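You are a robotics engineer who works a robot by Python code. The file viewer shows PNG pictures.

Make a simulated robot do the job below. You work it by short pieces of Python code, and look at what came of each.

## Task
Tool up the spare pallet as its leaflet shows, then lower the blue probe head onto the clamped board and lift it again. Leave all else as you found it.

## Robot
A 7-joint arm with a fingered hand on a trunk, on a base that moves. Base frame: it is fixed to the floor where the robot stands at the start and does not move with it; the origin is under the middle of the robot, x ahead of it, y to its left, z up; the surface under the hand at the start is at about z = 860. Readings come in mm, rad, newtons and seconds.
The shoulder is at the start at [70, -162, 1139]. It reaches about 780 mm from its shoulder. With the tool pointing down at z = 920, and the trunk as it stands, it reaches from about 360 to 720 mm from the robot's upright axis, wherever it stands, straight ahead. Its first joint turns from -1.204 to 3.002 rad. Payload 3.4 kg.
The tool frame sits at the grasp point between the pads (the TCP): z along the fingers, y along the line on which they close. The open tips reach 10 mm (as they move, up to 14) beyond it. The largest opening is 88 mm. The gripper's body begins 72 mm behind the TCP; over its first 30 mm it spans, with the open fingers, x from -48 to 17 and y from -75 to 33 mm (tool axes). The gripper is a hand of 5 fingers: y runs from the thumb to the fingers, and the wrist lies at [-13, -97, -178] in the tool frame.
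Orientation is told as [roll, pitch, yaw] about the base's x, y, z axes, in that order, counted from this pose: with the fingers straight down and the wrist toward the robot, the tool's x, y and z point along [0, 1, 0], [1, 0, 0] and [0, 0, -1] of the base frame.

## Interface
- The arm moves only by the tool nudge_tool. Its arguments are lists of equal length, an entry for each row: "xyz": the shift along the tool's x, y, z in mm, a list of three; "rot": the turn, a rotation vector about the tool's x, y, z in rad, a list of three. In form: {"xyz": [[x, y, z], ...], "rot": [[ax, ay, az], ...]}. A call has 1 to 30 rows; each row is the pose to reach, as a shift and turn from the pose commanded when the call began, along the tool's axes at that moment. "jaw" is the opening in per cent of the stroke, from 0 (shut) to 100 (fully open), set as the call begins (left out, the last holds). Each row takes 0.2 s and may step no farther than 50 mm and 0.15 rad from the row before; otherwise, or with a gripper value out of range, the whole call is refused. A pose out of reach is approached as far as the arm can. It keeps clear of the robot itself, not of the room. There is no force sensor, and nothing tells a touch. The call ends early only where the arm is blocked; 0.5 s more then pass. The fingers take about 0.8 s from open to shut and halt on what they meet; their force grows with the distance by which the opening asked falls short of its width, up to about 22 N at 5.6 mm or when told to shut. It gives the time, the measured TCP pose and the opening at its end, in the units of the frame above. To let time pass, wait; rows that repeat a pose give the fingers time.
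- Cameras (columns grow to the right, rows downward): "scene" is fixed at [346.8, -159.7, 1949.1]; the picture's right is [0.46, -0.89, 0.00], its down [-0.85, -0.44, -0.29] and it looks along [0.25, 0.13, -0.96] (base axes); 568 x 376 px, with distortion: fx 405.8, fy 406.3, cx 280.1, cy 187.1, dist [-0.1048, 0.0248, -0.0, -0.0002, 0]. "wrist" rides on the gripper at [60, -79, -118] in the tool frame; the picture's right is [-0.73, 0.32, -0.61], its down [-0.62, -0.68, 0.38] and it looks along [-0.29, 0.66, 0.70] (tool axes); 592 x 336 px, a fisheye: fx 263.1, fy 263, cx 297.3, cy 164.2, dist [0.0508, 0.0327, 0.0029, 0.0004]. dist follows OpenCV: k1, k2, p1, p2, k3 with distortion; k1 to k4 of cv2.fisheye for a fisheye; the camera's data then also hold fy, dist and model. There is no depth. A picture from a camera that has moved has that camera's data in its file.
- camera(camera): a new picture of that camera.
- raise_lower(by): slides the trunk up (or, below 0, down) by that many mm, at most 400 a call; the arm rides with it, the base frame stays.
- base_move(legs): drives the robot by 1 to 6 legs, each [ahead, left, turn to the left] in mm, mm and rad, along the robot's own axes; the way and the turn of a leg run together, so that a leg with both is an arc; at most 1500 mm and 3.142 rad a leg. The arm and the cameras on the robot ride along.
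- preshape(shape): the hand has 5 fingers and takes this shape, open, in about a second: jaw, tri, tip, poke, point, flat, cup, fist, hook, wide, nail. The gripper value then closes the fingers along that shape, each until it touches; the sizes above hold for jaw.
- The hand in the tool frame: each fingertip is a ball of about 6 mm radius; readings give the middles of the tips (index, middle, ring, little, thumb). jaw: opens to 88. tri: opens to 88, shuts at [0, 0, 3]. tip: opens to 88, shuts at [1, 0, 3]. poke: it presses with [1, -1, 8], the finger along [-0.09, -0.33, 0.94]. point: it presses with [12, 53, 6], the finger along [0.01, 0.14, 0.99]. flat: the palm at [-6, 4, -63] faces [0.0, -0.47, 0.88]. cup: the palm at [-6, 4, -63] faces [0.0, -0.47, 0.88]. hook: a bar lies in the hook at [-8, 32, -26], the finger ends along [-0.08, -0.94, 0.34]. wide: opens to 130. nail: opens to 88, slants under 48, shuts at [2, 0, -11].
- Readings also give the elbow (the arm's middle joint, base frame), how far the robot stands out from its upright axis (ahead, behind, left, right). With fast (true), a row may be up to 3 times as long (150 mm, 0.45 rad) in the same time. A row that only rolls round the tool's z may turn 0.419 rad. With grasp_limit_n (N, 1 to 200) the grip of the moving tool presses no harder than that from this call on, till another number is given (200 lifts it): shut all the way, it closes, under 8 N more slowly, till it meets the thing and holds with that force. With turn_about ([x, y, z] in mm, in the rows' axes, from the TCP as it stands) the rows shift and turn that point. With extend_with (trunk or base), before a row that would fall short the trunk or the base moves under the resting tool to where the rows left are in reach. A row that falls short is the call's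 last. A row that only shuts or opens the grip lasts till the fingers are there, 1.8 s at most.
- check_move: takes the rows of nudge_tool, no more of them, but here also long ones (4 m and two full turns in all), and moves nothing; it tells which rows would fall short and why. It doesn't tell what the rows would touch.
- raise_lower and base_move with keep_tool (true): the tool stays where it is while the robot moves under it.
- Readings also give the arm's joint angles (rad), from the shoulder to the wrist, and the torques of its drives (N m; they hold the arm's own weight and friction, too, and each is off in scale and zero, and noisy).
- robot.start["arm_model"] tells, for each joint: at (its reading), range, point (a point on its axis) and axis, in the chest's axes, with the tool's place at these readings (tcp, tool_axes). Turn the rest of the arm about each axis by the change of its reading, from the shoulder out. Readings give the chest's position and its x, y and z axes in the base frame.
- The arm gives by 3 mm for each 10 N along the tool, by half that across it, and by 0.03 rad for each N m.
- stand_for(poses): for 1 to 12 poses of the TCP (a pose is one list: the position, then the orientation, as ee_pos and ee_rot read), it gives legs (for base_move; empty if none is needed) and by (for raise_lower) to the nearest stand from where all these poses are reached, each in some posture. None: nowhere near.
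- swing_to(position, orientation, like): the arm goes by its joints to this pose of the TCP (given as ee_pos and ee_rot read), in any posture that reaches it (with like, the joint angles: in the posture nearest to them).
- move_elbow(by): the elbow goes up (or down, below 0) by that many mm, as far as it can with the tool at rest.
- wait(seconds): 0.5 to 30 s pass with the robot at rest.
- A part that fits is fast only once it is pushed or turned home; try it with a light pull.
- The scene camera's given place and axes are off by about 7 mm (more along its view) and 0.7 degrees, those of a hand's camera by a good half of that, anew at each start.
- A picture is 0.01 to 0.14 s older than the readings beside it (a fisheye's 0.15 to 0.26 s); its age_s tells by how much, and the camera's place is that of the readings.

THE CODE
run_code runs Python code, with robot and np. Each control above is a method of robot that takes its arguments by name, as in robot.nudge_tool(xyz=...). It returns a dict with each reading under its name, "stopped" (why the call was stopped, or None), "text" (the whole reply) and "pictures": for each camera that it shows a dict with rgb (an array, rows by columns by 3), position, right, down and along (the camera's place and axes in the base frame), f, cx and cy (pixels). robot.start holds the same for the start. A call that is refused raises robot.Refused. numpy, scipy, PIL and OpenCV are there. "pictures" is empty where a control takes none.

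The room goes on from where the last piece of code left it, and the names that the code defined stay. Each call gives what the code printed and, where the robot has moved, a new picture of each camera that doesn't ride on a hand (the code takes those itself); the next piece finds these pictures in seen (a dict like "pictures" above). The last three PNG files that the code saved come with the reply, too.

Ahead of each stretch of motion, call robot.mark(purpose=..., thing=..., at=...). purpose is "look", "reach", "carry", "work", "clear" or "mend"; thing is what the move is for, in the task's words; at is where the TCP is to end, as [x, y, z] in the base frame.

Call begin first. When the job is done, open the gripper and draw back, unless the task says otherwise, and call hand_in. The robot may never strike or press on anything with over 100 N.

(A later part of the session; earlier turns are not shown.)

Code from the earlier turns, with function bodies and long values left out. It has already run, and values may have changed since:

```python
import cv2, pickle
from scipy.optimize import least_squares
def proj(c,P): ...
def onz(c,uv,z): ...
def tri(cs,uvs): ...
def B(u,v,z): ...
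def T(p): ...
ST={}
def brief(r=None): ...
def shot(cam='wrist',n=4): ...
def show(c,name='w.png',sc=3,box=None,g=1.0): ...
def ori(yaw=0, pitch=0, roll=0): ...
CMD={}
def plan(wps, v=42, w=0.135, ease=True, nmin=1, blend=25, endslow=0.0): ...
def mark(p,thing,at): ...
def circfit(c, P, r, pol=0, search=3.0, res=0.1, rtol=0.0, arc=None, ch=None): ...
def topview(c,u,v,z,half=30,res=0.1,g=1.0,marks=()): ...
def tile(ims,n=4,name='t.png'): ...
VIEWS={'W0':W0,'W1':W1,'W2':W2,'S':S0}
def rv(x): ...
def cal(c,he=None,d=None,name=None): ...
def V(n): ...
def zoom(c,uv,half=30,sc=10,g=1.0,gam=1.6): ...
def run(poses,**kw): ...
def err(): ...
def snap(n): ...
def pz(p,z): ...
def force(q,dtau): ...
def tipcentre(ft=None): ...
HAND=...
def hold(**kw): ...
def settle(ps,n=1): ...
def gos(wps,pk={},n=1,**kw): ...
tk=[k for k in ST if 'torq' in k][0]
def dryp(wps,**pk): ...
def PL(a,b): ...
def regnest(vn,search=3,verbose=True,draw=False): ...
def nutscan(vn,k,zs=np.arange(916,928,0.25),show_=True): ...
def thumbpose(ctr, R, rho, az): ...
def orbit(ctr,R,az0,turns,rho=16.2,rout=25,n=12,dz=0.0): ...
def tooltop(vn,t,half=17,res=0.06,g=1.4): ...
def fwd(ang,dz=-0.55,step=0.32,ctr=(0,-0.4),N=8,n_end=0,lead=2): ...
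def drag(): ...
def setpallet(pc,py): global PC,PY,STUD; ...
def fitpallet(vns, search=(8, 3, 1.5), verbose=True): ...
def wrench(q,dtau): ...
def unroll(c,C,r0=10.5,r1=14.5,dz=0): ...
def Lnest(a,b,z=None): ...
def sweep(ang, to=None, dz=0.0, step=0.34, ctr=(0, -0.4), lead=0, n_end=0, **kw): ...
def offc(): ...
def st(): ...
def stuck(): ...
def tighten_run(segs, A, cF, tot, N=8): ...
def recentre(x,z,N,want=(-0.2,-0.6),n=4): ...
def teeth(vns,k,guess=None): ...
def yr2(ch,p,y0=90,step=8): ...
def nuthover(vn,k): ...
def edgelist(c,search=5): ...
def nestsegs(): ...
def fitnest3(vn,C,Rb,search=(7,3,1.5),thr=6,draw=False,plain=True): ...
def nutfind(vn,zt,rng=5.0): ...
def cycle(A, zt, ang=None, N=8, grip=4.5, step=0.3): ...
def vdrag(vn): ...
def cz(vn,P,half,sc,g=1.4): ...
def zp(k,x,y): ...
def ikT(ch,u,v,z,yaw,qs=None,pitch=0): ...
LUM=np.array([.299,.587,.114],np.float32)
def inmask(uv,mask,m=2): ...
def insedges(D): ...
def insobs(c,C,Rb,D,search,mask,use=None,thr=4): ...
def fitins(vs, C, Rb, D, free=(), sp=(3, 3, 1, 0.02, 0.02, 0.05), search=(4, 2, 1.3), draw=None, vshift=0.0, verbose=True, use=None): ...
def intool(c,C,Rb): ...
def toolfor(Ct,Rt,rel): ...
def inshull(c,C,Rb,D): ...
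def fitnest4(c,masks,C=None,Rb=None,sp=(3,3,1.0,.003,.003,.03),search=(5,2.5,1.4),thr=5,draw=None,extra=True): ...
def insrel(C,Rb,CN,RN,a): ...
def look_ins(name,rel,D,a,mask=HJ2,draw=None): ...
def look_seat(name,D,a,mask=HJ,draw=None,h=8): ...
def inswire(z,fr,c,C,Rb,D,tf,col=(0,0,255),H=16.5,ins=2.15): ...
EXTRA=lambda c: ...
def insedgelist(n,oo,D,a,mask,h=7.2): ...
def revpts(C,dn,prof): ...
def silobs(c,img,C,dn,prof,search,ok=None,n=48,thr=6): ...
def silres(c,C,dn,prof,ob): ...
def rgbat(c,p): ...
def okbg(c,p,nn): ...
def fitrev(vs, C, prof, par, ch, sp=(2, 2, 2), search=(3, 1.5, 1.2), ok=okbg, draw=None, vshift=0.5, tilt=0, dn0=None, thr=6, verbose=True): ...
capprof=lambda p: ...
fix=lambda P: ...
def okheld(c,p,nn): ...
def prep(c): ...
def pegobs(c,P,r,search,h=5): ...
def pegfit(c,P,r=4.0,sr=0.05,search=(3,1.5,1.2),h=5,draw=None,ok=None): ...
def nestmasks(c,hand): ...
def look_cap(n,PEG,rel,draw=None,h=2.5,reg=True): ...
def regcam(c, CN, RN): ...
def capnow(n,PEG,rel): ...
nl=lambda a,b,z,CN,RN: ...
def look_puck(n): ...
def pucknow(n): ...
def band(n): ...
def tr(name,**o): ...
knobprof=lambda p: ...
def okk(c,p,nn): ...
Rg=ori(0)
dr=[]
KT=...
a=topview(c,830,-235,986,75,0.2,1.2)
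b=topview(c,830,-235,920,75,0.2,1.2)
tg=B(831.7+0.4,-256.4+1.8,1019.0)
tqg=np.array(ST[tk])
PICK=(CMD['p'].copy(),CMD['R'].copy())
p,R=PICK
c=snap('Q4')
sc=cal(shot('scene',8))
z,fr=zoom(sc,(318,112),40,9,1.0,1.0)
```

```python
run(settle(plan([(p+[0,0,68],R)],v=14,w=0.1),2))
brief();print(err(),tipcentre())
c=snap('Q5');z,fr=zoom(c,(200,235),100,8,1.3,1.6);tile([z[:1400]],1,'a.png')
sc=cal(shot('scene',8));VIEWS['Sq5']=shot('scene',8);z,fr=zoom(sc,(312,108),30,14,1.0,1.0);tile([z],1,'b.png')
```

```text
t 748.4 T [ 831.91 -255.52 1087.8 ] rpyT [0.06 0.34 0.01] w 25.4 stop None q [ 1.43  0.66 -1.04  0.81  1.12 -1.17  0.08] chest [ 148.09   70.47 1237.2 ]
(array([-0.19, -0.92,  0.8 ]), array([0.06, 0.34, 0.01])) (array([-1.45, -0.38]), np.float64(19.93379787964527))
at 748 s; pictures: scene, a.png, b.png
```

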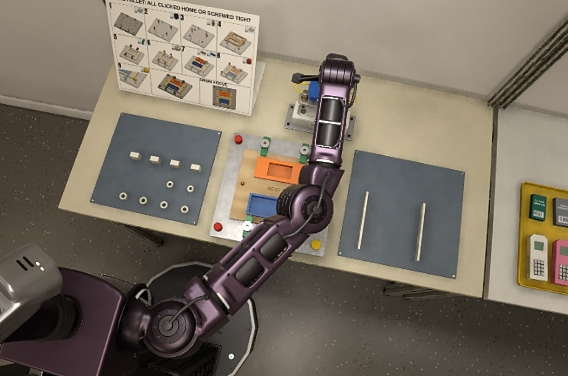

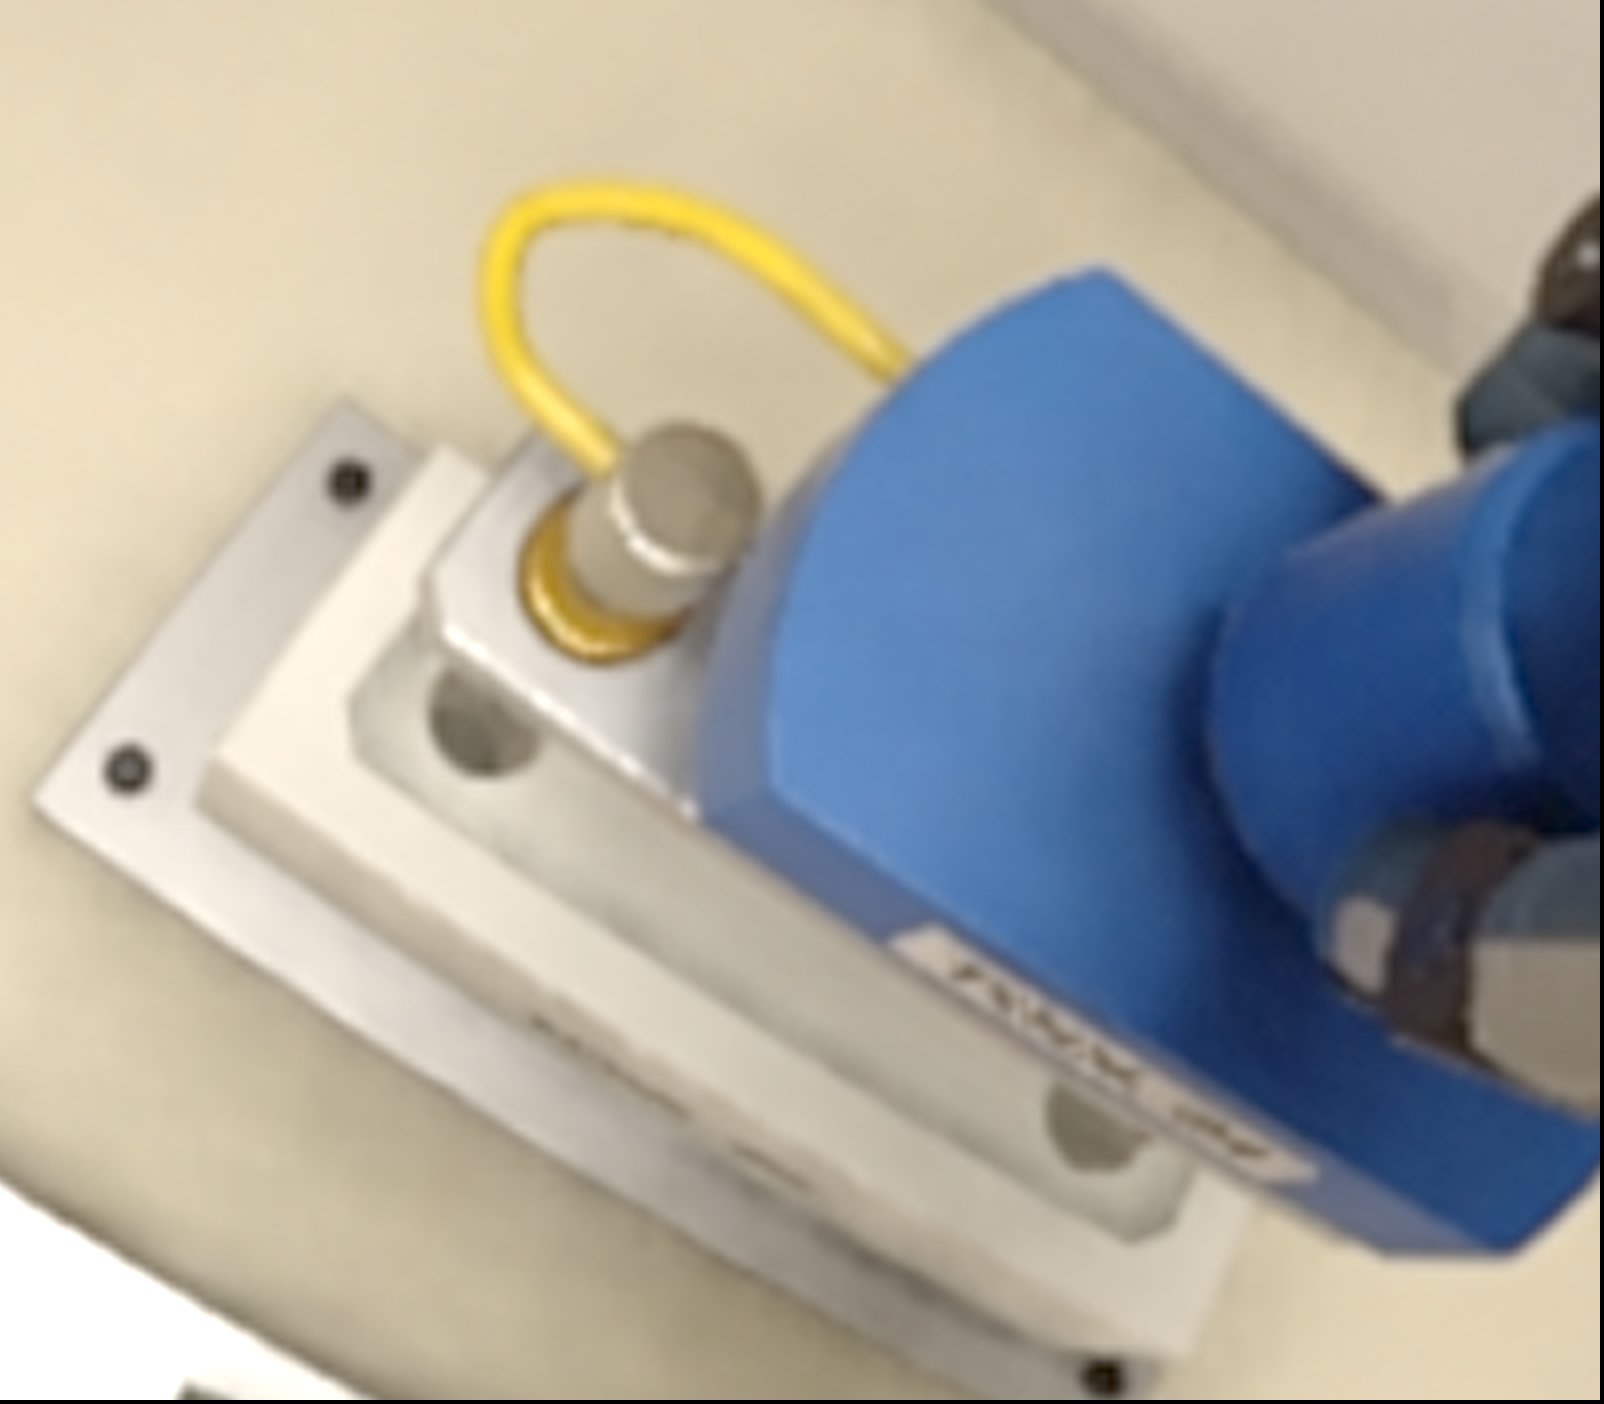

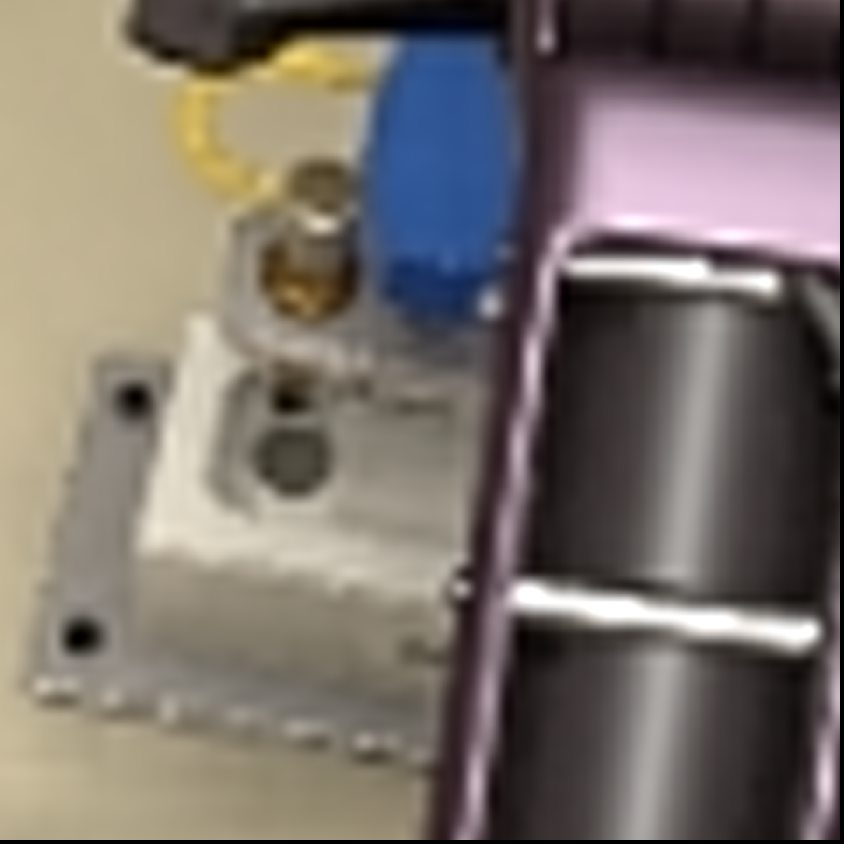

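```python
c=V('Q5');sc=V('Sq5')
uvL=np.array([100+487/8,135+715/8]);uvR=np.array([100+1100/8,135+1113/8])
HL,e=tri([c,sc],[uvL,np.array([282+293/14,78+460/14])]);print(T(HL),e)
ims=[]
HOLE=[]
for uv in(uvL,uvR):
    P=onz(c,[uv],T(HL)[2])[0];P,r,s=circfit(c,P,8.2,1,2.5,rtol=1.5,arc=(100,260));HOLE.append(P);print(T(P),r);ims.append(topview(c,*T(P),20,0.1,1.2,[(*T(P)[:2],r)]))
print('spacing',np.linalg.norm(HOLE[0]-HOLE[1]),T((HOLE[0]+HOLE[1])/2))
tile(ims,2)
Rb_=ori(1.6);over=pz(Lnest(0,0),1062)+B(2.0,2.0,0)
wp=[(pz(p,1091)-B(30,0,0),R),(pz(over,1091)+B(15,-5,0),Rb_),(pz(over,1075),Rb_),(over,Rb_)];print(dryp(wp)[:80])
```

```text
[ 833.97 -204.55  906.57] [0.20877936831041075, 0.08035094639467115]
[ 833.71 -205.1   906.57] 8.236706534038797
[ 835.11 -311.44  906.57] 8.396481510219303
spacing 106.34420666228154 [ 834.41 -258.27  906.57]
every row is in reach
fingertips at the last pose, as now bent (base frame): [[6
at 748 s; pictures: scene, t.png
```

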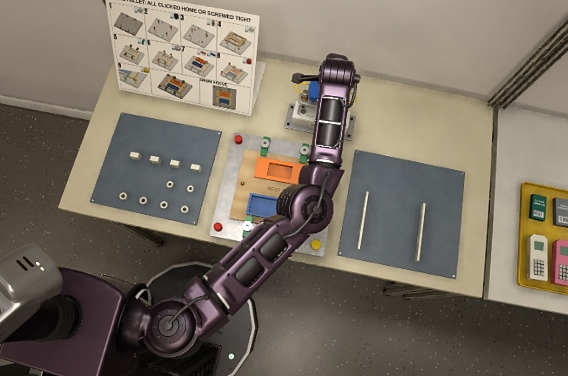

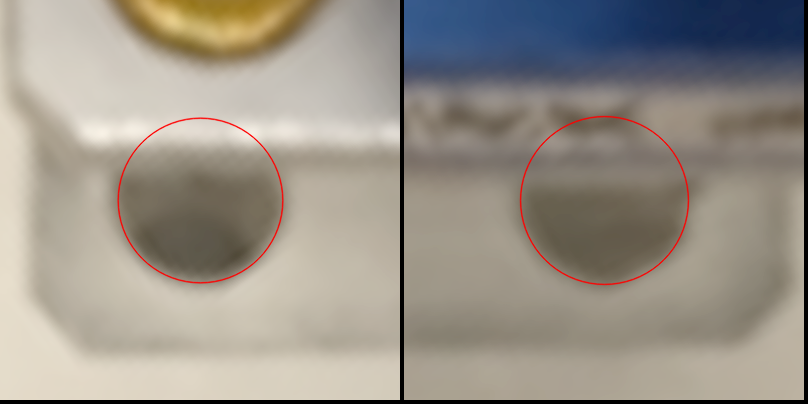

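```python
gos(wp,pk=dict(v=30,endslow=1.5,blend=18),n=2)
brief();print(err(),tipcentre());tq0=np.array(ST[tk])
c=snap('Q6');show(c,'a.png',3)
VIEWS['Sq6']=shot('scene',16);sc=V('Sq6');z,fr=zoom(sc,(296,155),70,7,1.0,1.0);tile([z],1,'b.png')
```

```text
t 752.0 T [ 592.99 -180.11 1062.6 ] rpyT [-0.06  0.06  1.79] w 24.5 stop None q [ 1.2   1.32 -1.14  2.26  1.03 -1.28  0.94] chest [ 147.13   69.59 1238.5 ]
(array([-1.29, -1.11,  0.6 ]), array([-0.06,  0.06,  0.19])) (array([-1.49, -0.65]), np.float64(20.184869886186963))
at 752 s; pictures: scene, a.png, b.png
```

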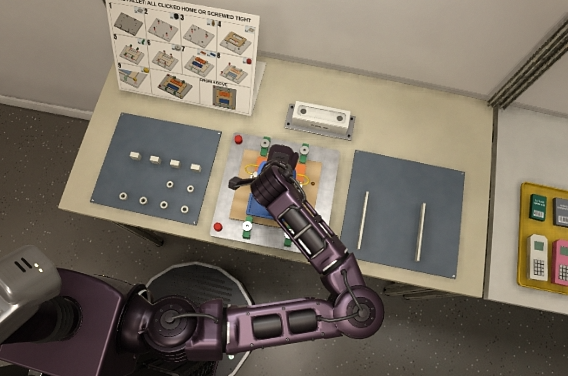

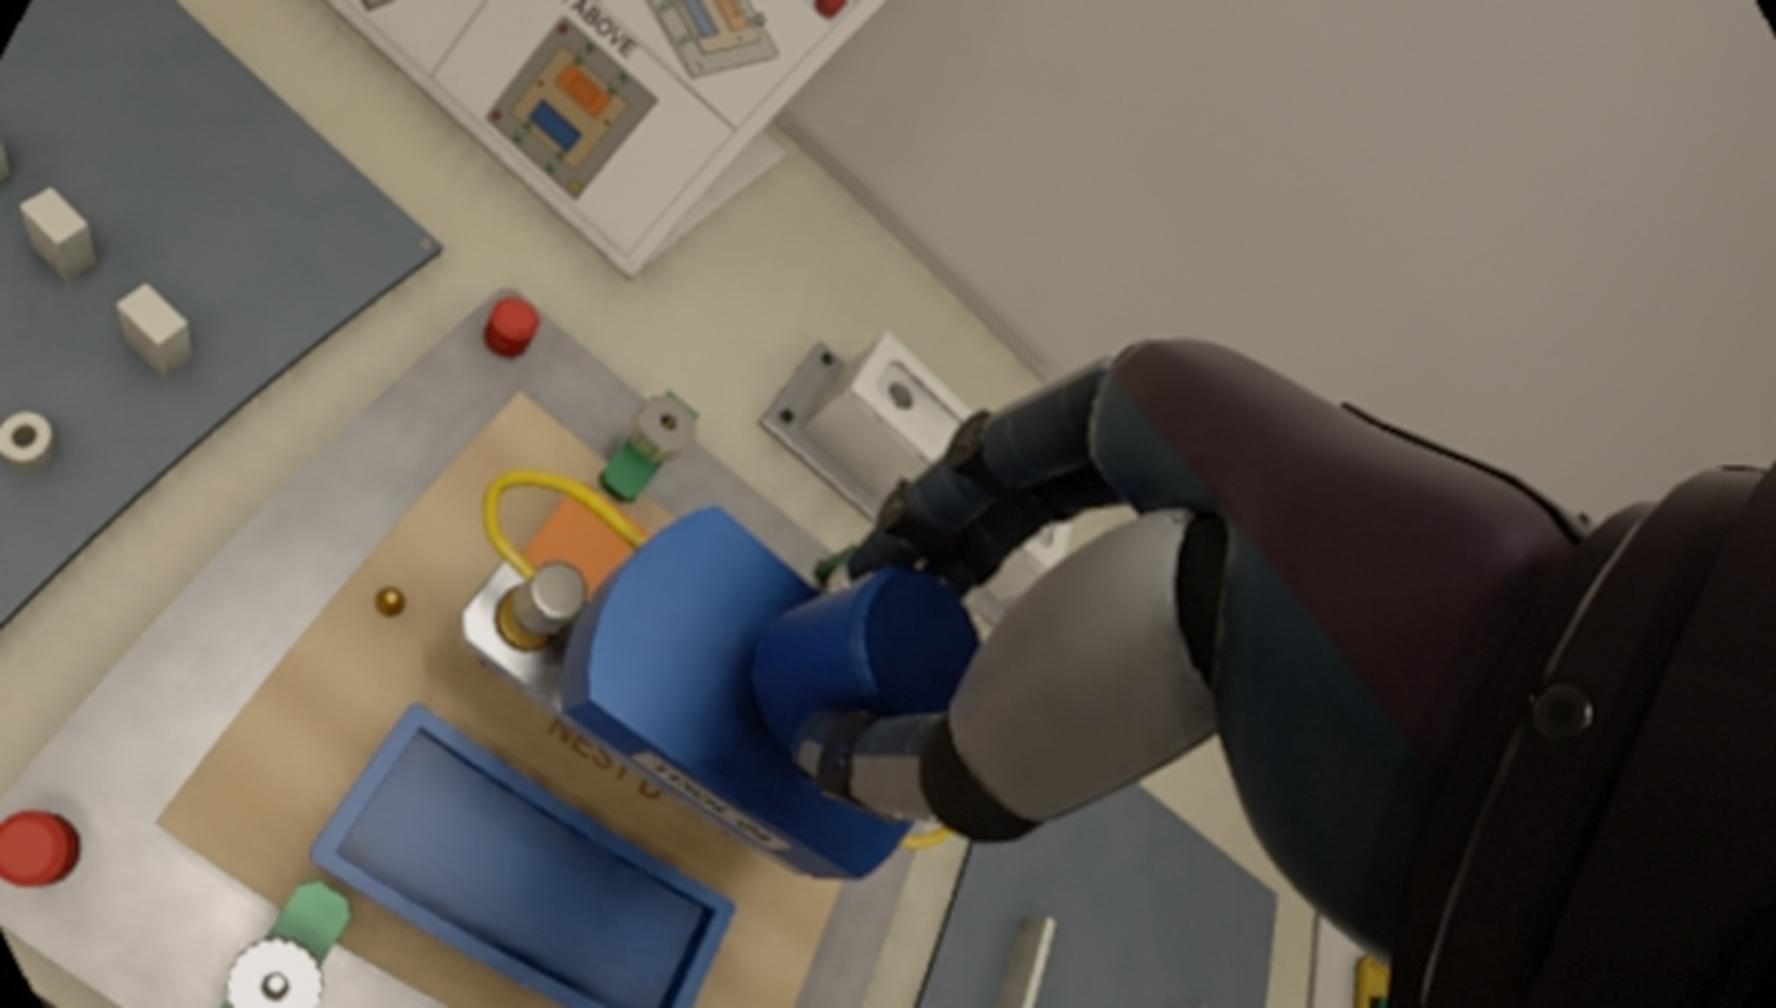

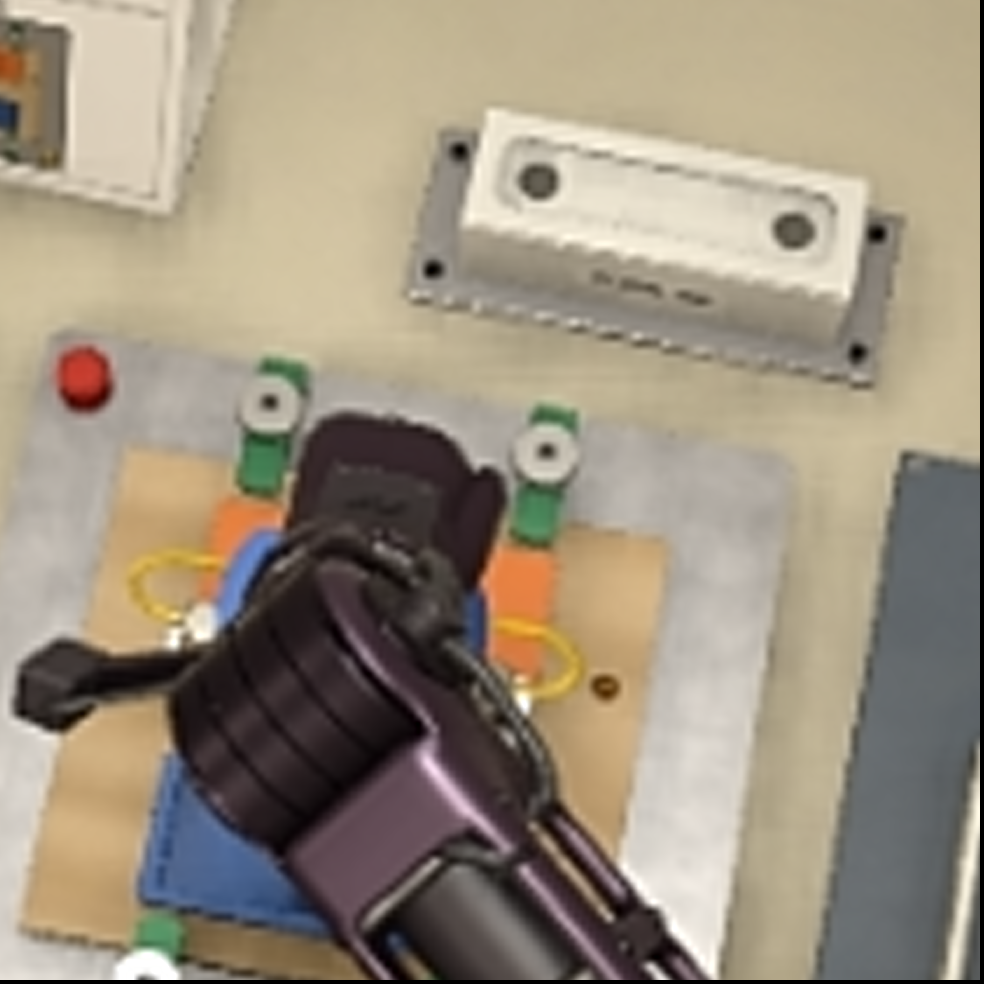

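```python
sc=V('Sq6');c=V('Q6')
HL,e=tri([c,V('Q5'),sc],[np.array([900/3-.33,395/3-.33]),proj(V('Q5'),HOLE[0])[0],np.array([226+539/7,85+181/7])]);print(T(HL),e);zh=T(HL)[2]
Hs=[circfit(sc,onz(sc,[uv],zh)[0],8,1,4)[0] for uv in([226+539/7,85+181/7],[226+794/7,85+231/7])];print([T(h) for h in Hs],np.linalg.norm(Hs[0]-Hs[1]))
Ns=[circfit(sc,onz(sc,[uv],921.3)[0],12.4,-1,4,ch=(0.1,-0.05,0.05))[0] for uv in([226+270/7,85+401/7],[226+547/7,85+451/7])];print([T(h) for h in Ns],np.linalg.norm(Ns[0]-Ns[1]))
def inhand(n,ref='Q4'):
    # image shift of patches on the head between two hand-camera pictures
    out=[]
    for name,(x0,y0,x1,y1) in dict(feeler=(172,188,196,212),bush=(166,198,184,217),corner=(228,164,250,182),label=(215,250,262,280)).items():
        A=(VIEWS[ref]['rgbf']@LUM)[y0:y1,x0:x1];Bm=(VIEWS[n]['rgbf']@LUM)[y0-6:y1+6,x0-6:x1+6]
        if name=='corner': A=(VIEWS[ref]['rgbf']@np.array([-1,0,1],np.float32))[y0:y1,x0:x1];Bm=(VIEWS[n]['rgbf']@np.array([-1,0,1],np.float32))[y0-6:y1+6,x0-6:x1+6]
        up=lambda I:cv2.resize(I,None,fx=8,fy=8,interpolation=cv2.INTER_CUBIC)
        m=cv2.matchTemplate(up(Bm),up(A),cv2.TM_CCOEFF_NORMED);_,v,_,l=cv2.minMaxLoc(m);out.append((name,(np.array(l)/8-6).round(2).tolist(),round(v,2)))
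    return out
for n in['Q3','Q5','Q6']: print(n,inhand(n))
mark('work','blue probe head',pz(over,1048))
run(settle([(pz(over,z),Rb_) for z in(1059,1056,1053,1050.5)],2))
print(T(ST['ee_pos']),err()[0],force(ST['joint angles'],np.array(ST[tk])-tq0),ST[tk])
snap('Q7');print(inhand('Q7','Q6'))
```

```text
[ 832.99 -204.42  909.27] [0.5596155637303131, 0.5394319437598881, 0.16694860768305775]
[array([ 832.33, -204.58,  909.27]), array([ 833.97, -309.86,  909.27])] 105.29632822323401
[array([ 707.52, -121.81,  921.3 ]), array([ 711.57, -231.38,  921.3 ])] 109.64438041829543
Q3 [('feeler', [1.25, 1.62], 0.96), ('bush', [1.62, 1.38], 0.91), ('corner', [0.25, 0.62], 1.0), ('label', [1.12, 0.62], 0.89)]
Q5 [('feeler', [0.25, 0.12], 0.98), ('bush', [0.38, 0.12], 0.96), ('corner', [0.12, 0.0], 1.0), ('label', [0.0, -0.12], 0.86)]
Q6 [('feeler', [1.25, -1.5], 0.67), ('bush', [0.88, -1.38], 0.8), ('corner', [0.38, -0.25], 1.0), ('label', [-1.5, -0.62], 0.9)]
[ 593.81 -180.13 1051.3 ] [-0.46 -1.13  0.8 ] [ 1.07  0.07 -1.02] [9.19, 3.02, 6.54, 0.61, -0.91, 0.66, 0.08]
[('feeler', [-1.0, 2.0], 0.99), ('bush', [-1.0, 2.0], 0.99), ('corner', [-0.5, 1.12], 1.0), ('label', [1.12, 1.12], 0.97)]
at 753 s; pictures: scene
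```

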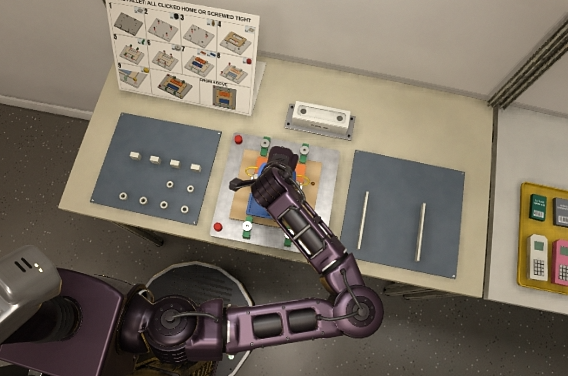

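```python
tq0=np.array(ST[tk])
run(settle([(pz(over,z),Rb_) for z in(1048.7,1047)],2))
print(T(ST['ee_pos']),err()[0],force(ST['joint angles'],np.array(ST[tk])-tq0),ST[tk])
snap('Q8');print(inhand('Q8','Q7'))
tile([zoom(V(n),(190,215),45,6,1.3,1.6)[0] for n in['Q6','Q7','Q8']],3)
```

```text
[ 594.23 -180.13 1048.1 ] [-0.05 -1.14  1.1 ] [0.51 1.03 1.39] [8.61, 4.0, 5.64, 0.42, -0.85, 0.5, 0.02]
[('feeler', [0.62, 1.0], 0.99), ('bush', [0.62, 1.12], 0.98), ('corner', [0.38, 0.5], 1.0), ('label', [0.5, 0.38], 0.99)]
at 754 s; pictures: scene, t.png
```

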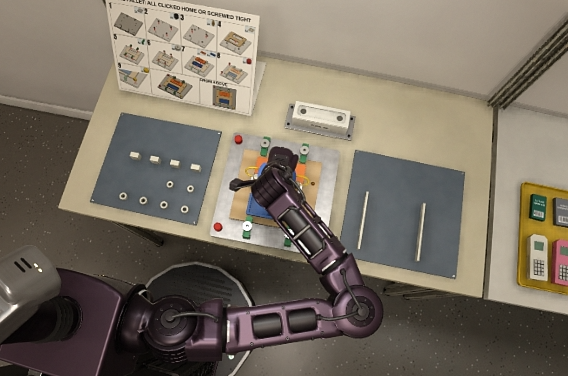

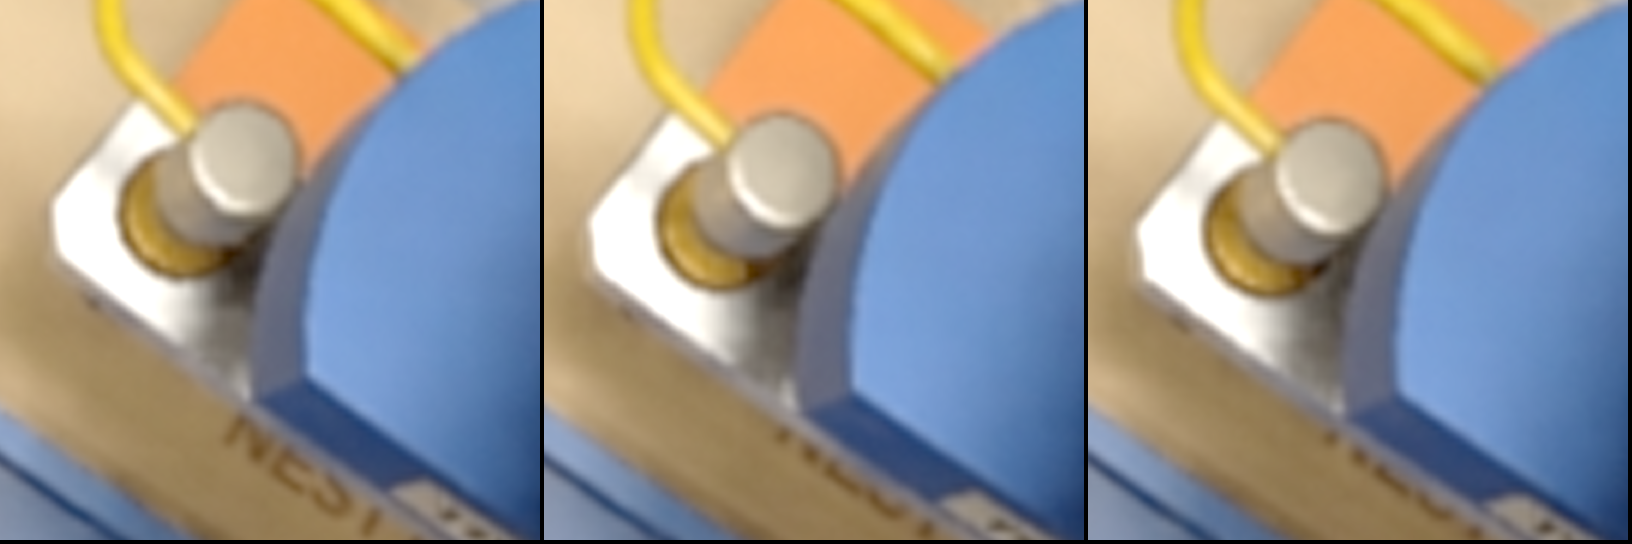

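```python
run(settle([(pz(over,z),Rb_) for z in(1045.2,1043.5)],2))
print(T(ST['ee_pos']),err()[0],force(ST['joint angles'],np.array(ST[tk])-tq0),ST[tk])
snap('Q9');print(inhand('Q9','Q8'))
tile([zoom(V(n),(190,215),45,6,1.3,1.6)[0] for n in['Q7','Q8','Q9']],3)
```

```text
[ 593.2  -179.34 1047.  ] [-1.08 -0.34  3.5 ] [1.04 1.13 3.2 ] [7.99, 3.81, 5.03, -0.02, -0.57, 0.28, -0.01]
[('feeler', [0.12, -0.88], 0.99), ('bush', [0.25, -0.75], 0.99), ('corner', [0.5, -0.5], 1.0), ('label', [0.38, -0.38], 0.98)]
at 755 s; pictures: scene, t.png
```

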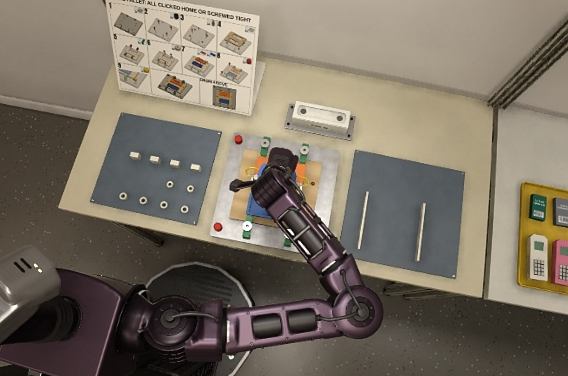

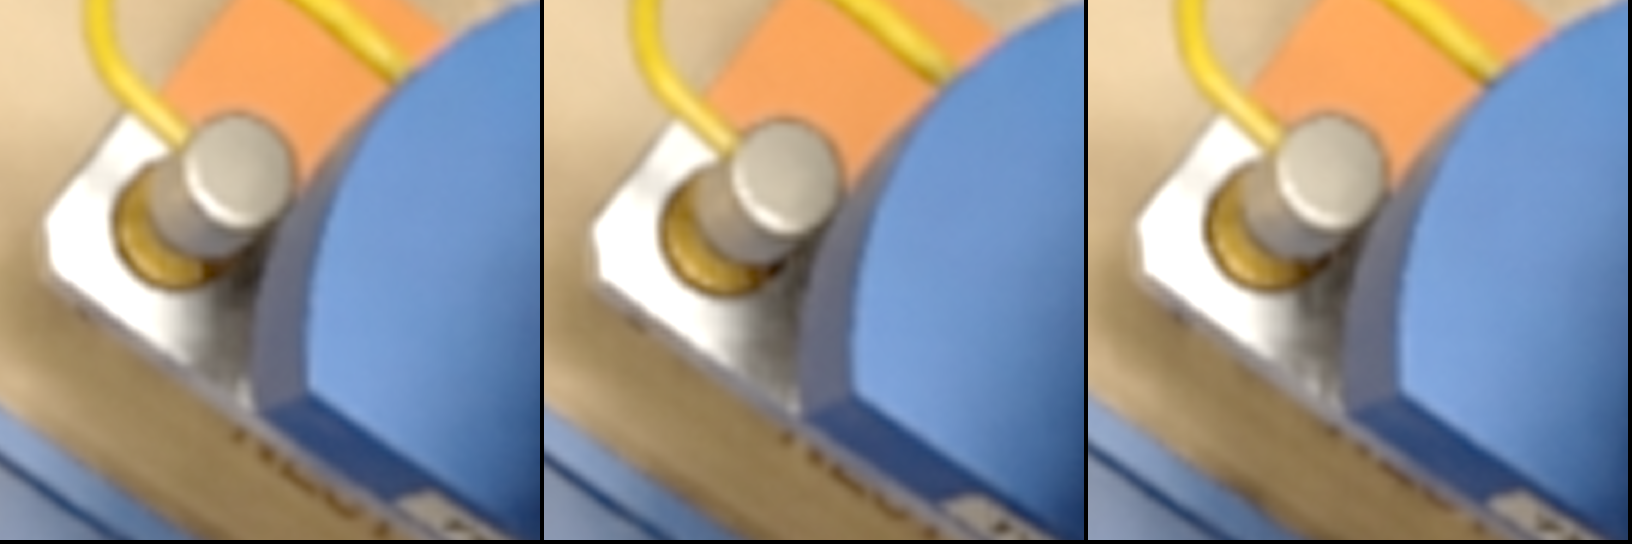

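```python
run(settle([(pz(over,1041),Rb_)],3))
print(T(ST['ee_pos']),err(),force(ST['joint angles'],np.array(ST[tk])-tq0),ST[tk],tipcentre())
c=snap('Q10');print(inhand('Q10','Q9'),inhand('Q10','Q3'))
CN,RN=fitnest4(c,nestmasks(c,HAND)+[np.array([(150,200),(175,150),(240,160),(330,200),(330,300),(280,300),(180,250)],np.float32)],sp=(3,3,1,.002,.002,.01))
show(c,'a.png',3)
```

```text
[ 593.96 -181.51 1044.3 ] (array([-0.32, -2.51,  3.3 ]), array([-0.06, -0.  ,  0.19])) [1.19 1.07 5.27] [7.24, 3.74, 4.25, -0.14, -0.38, 0.16, -0.04] (array([-1.52, -0.88]), np.float64(20.395247854589616))
[('feeler', [0.12, 0.0], 1.0), ('bush', [0.12, 0.0], 0.99), ('corner', [0.25, -0.12], 1.0), ('label', [0.12, 0.0], 0.99)] [('feeler', [0.0, -0.75], 0.65), ('bush', [-1.0, -0.38], 0.75), ('corner', [0.75, 0.38], 0.99), ('label', [-0.25, 0.0], 0.91)]
nest [ 592.73 -181.67  897.58] rpy [ 0.01 -0.    2.42] n 19 med 0.08 sd [0.25 0.11 0.33] [0.11 0.11 0.1 ]
at 756 s; pictures: scene, a.png
```

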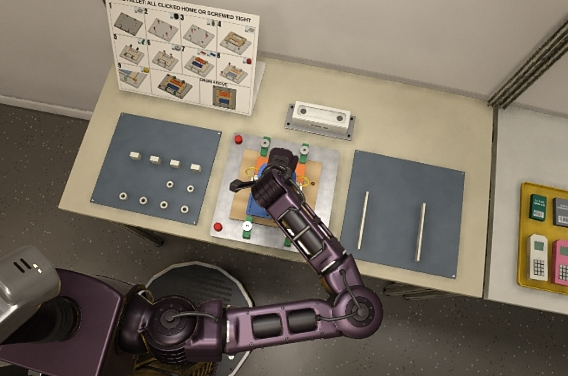

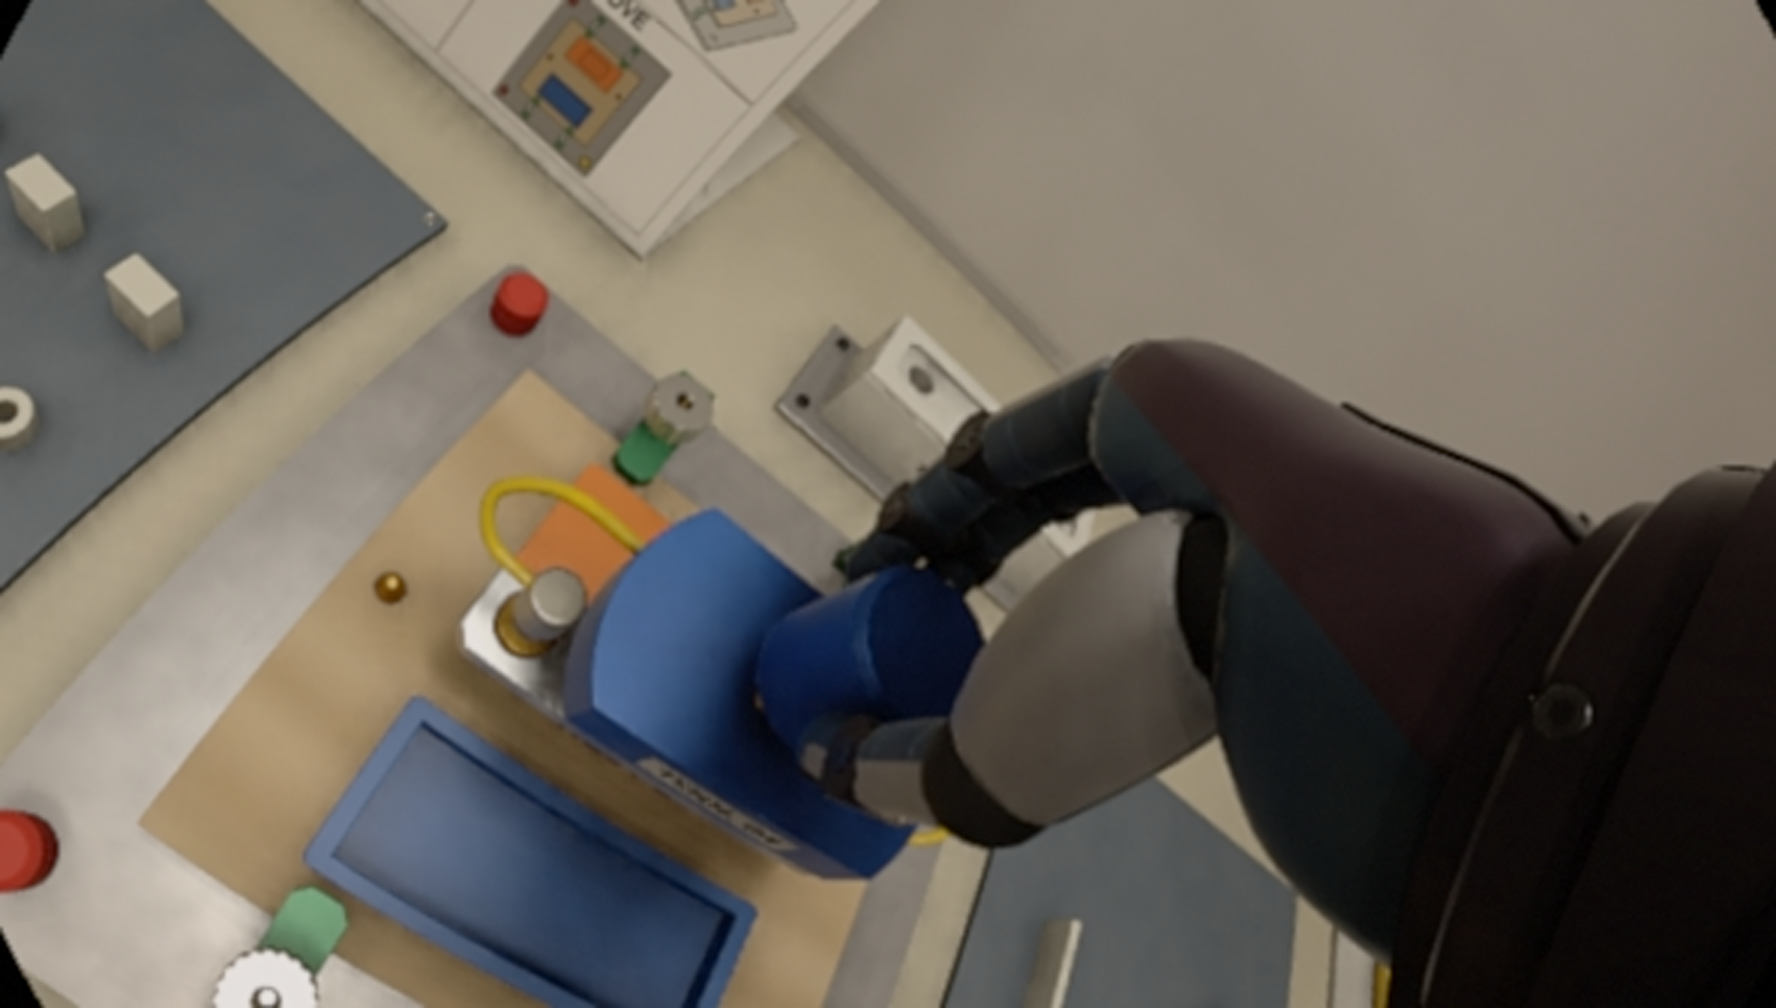

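```python
HM=np.array([(148,205),(160,155),(240,160),(330,200),(330,300),(280,300),(175,250)],np.float32)
def camshift(n,ref):
    # camera motion between two near pictures from static patches
    c0=V(ref);A=c0['rgbf']@LUM;Bm=VIEWS[n]['rgbf']@LUM
    pts=[B(*PL(128.5,134),890),B(*PL(116.5,55),921),B(*PL(0,94.15),903),Lnest(-100,110),Lnest(100,110),Lnest(-23,67,905),Lnest(-82,67,905),Lnest(-23,-67,905),B(603,55,891),B(603,115,891),B(731.2,23.5,867.5),B(832.5,-204.5,910),B(*PL(-90,55),904)]
    ob=[];up=lambda I:cv2.resize(I,None,fx=8,fy=8,interpolation=cv2.INTER_CUBIC)
    for P in pts:
        x,y=np.round(proj(c0,P)[0]).astype(int)
        if not(18<x<574 and 18<y<318): continue
        m=cv2.matchTemplate(up(Bm[y-17:y+18,x-17:x+18]),up(A[y-8:y+9,x-8:x+9]),cv2.TM_CCOEFF_NORMED);_,v,_,l=cv2.minMaxLoc(m)
        if v>0.9: ob.append((P,np.array(l)/8-9))
    def res(x):
        c=dict(c0);c['position']=c0['position']+x[:3];M=rv(x[3:]/1000)
        for k in('right','down','along'): c[k]=M@c0[k]
        return np.r_[np.concatenate([proj(c,P)[0]-proj(c0,P)[0]-d for P,d in ob])/0.12,x[3:]/2]
    r=least_squares(res,np.zeros(6),loss='soft_l1');return T(r.x[:3]).round(2),len(ob)
for a,b in[('Q8','Q7'),('Q9','Q8'),('Q10','Q9')]: print(a,b,camshift(a,b))
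tile([zoom(V(n),(175,212),28,10,1.3,1.6)[0] for n in['Q8','Q9','Q10']],3)
```

```text
Q8 Q7 (array([ 0.18,  0.41, -2.46]), 12)
Q9 Q8 (array([-1.25, -0.28, -2.57]), 12)
Q10 Q9 (array([ 0.09, -0.15, -2.3 ]), 12)
at 756 s; pictures: t.png
```

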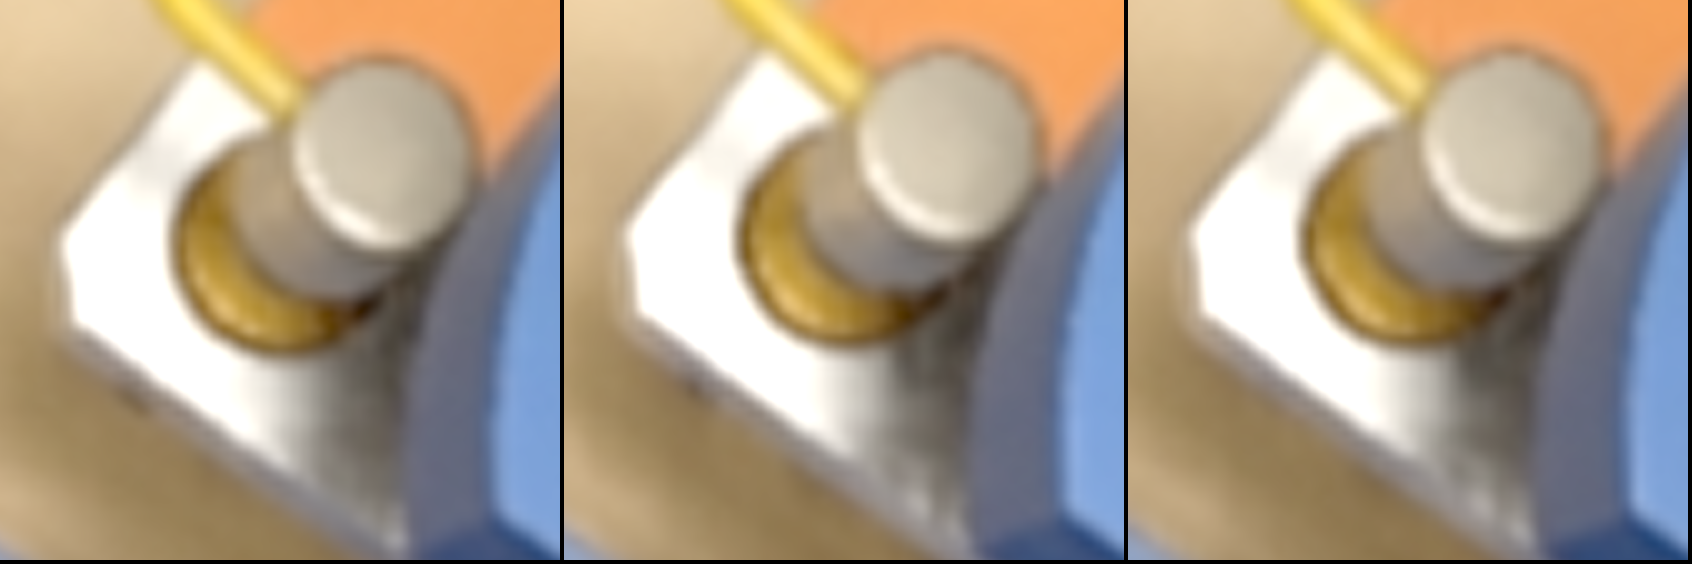

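```python
run(settle([(pz(over,z),Rb_) for z in(1039,1037)],2))
print(T(ST['ee_pos']),err(),force(ST['joint angles'],np.array(ST[tk])-tq0),ST[tk],tipcentre())
c=snap('Q11');print(inhand('Q11','Q10'),camshift('Q11','Q10'))
tile([zoom(V(n),(190,215),45,8,1.3,1.6)[0] for n in['Q10','Q11']],2)
```

```text
[ 594.18 -179.92 1041.7 ] (array([-0.1 , -0.92,  4.7 ]), array([ 0.01, -0.23,  0.19])) [0.55 1.32 9.85] [5.61, 3.37, 2.9, -0.44, -0.21, -0.18, -0.09] (array([-1.06, -0.97]), np.float64(20.264463736750272))
[('feeler', [0.25, 0.5], 0.99), ('bush', [0.25, 0.5], 0.99), ('corner', [0.38, 0.12], 1.0), ('label', [0.12, 0.12], 0.99)] (array([-0.08,  0.72, -2.1 ]), 12)
at 757 s; pictures: scene, t.png
```

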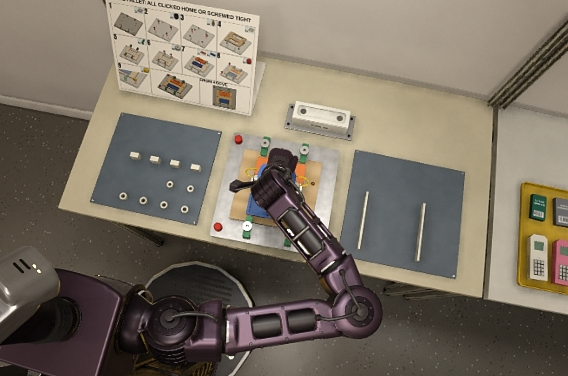

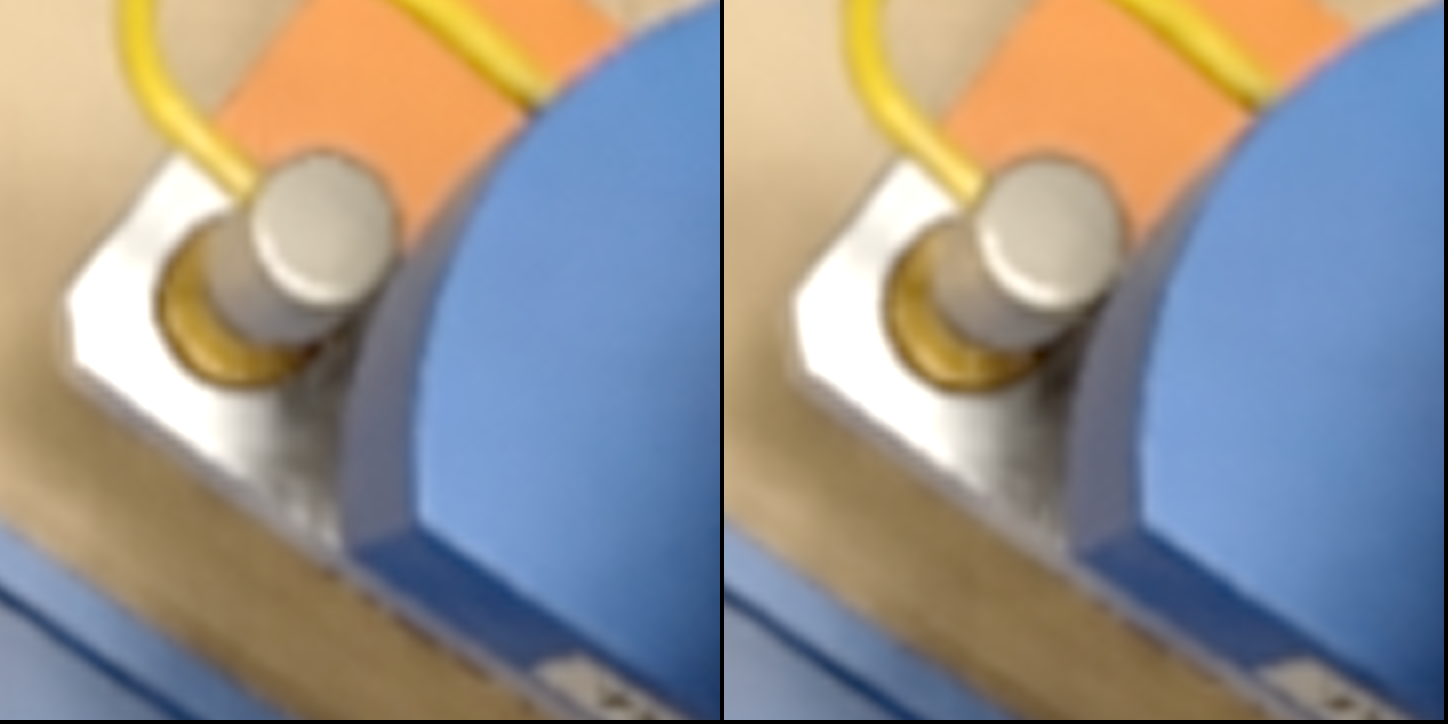

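```python
p,R=PICK
mark('work','blue probe head',pz(over,1092))
run(plan([(pz(over,1092),Rb_)],v=13,w=0.1))
mark('carry','blue probe head',p)
wp=[(pz(over,1096)+B(25,-8,0),Rb_),(pz(p,1094)-B(20,0,0),R),(p+[0,0,68],R),(p+[0,0,60],R)]
gos(wp,pk=dict(v=30,endslow=1.5,blend=14),n=3)
brief();print(err(),tipcentre())
c=snap('Q12');print(inhand('Q12','Q3'),inhand('Q12','Q5'))
def standshift(n,ref):
    c0=V(ref);c1=V(n);ob=[]
    for P in SCREWS:
        a=circfit(c0,P,3.6,1,3)[0];b=circfit(c1,P,3.6,1,3)[0];ob.append(T(b-a)[:2])
    return np.round(ob,2)
SCREWS=[onz(V('Q5'),[uv],868)[0] for uv in([100+348/8,135+482/8],[100+128/8,135+770/8],[100+1105/8,135+1377/8])]
print(standshift('Q12','Q5'))
z,fr=zoom(c,(200,235),100,6,1.3,1.6);tile([z[:1100]],1,'a.png')
```

```text
t 762.5 T [ 833.42 -256.86 1079.  ] rpyT [0.11 0.11 0.18] w 25.1 stop None q [ 1.45  0.67 -1.15  0.8   1.2  -1.11  0.08] chest [ 149.91   69.16 1241.6 ]
(array([ 1.32, -2.26,  0.  ]), array([0.11, 0.11, 0.18])) (array([-3.53, -1.53]), np.float64(20.87592079936067))
[('feeler', [-0.75, 2.5], 0.96), ('bush', [-1.38, 2.38], 0.92), ('corner', [-0.25, 2.88], 1.0), ('label', [0.88, 2.0], 0.92)] [('feeler', [0.25, 4.0], 0.97), ('bush', [0.0, 3.75], 0.96), ('corner', [-0.12, 3.38], 1.0), ('label', [1.62, 2.62], 0.98)]
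[[-0.81  1.42]
 [-1.02  1.2 ]
 [-0.69  1.42]]
at 762 s; pictures: scene, a.png
```

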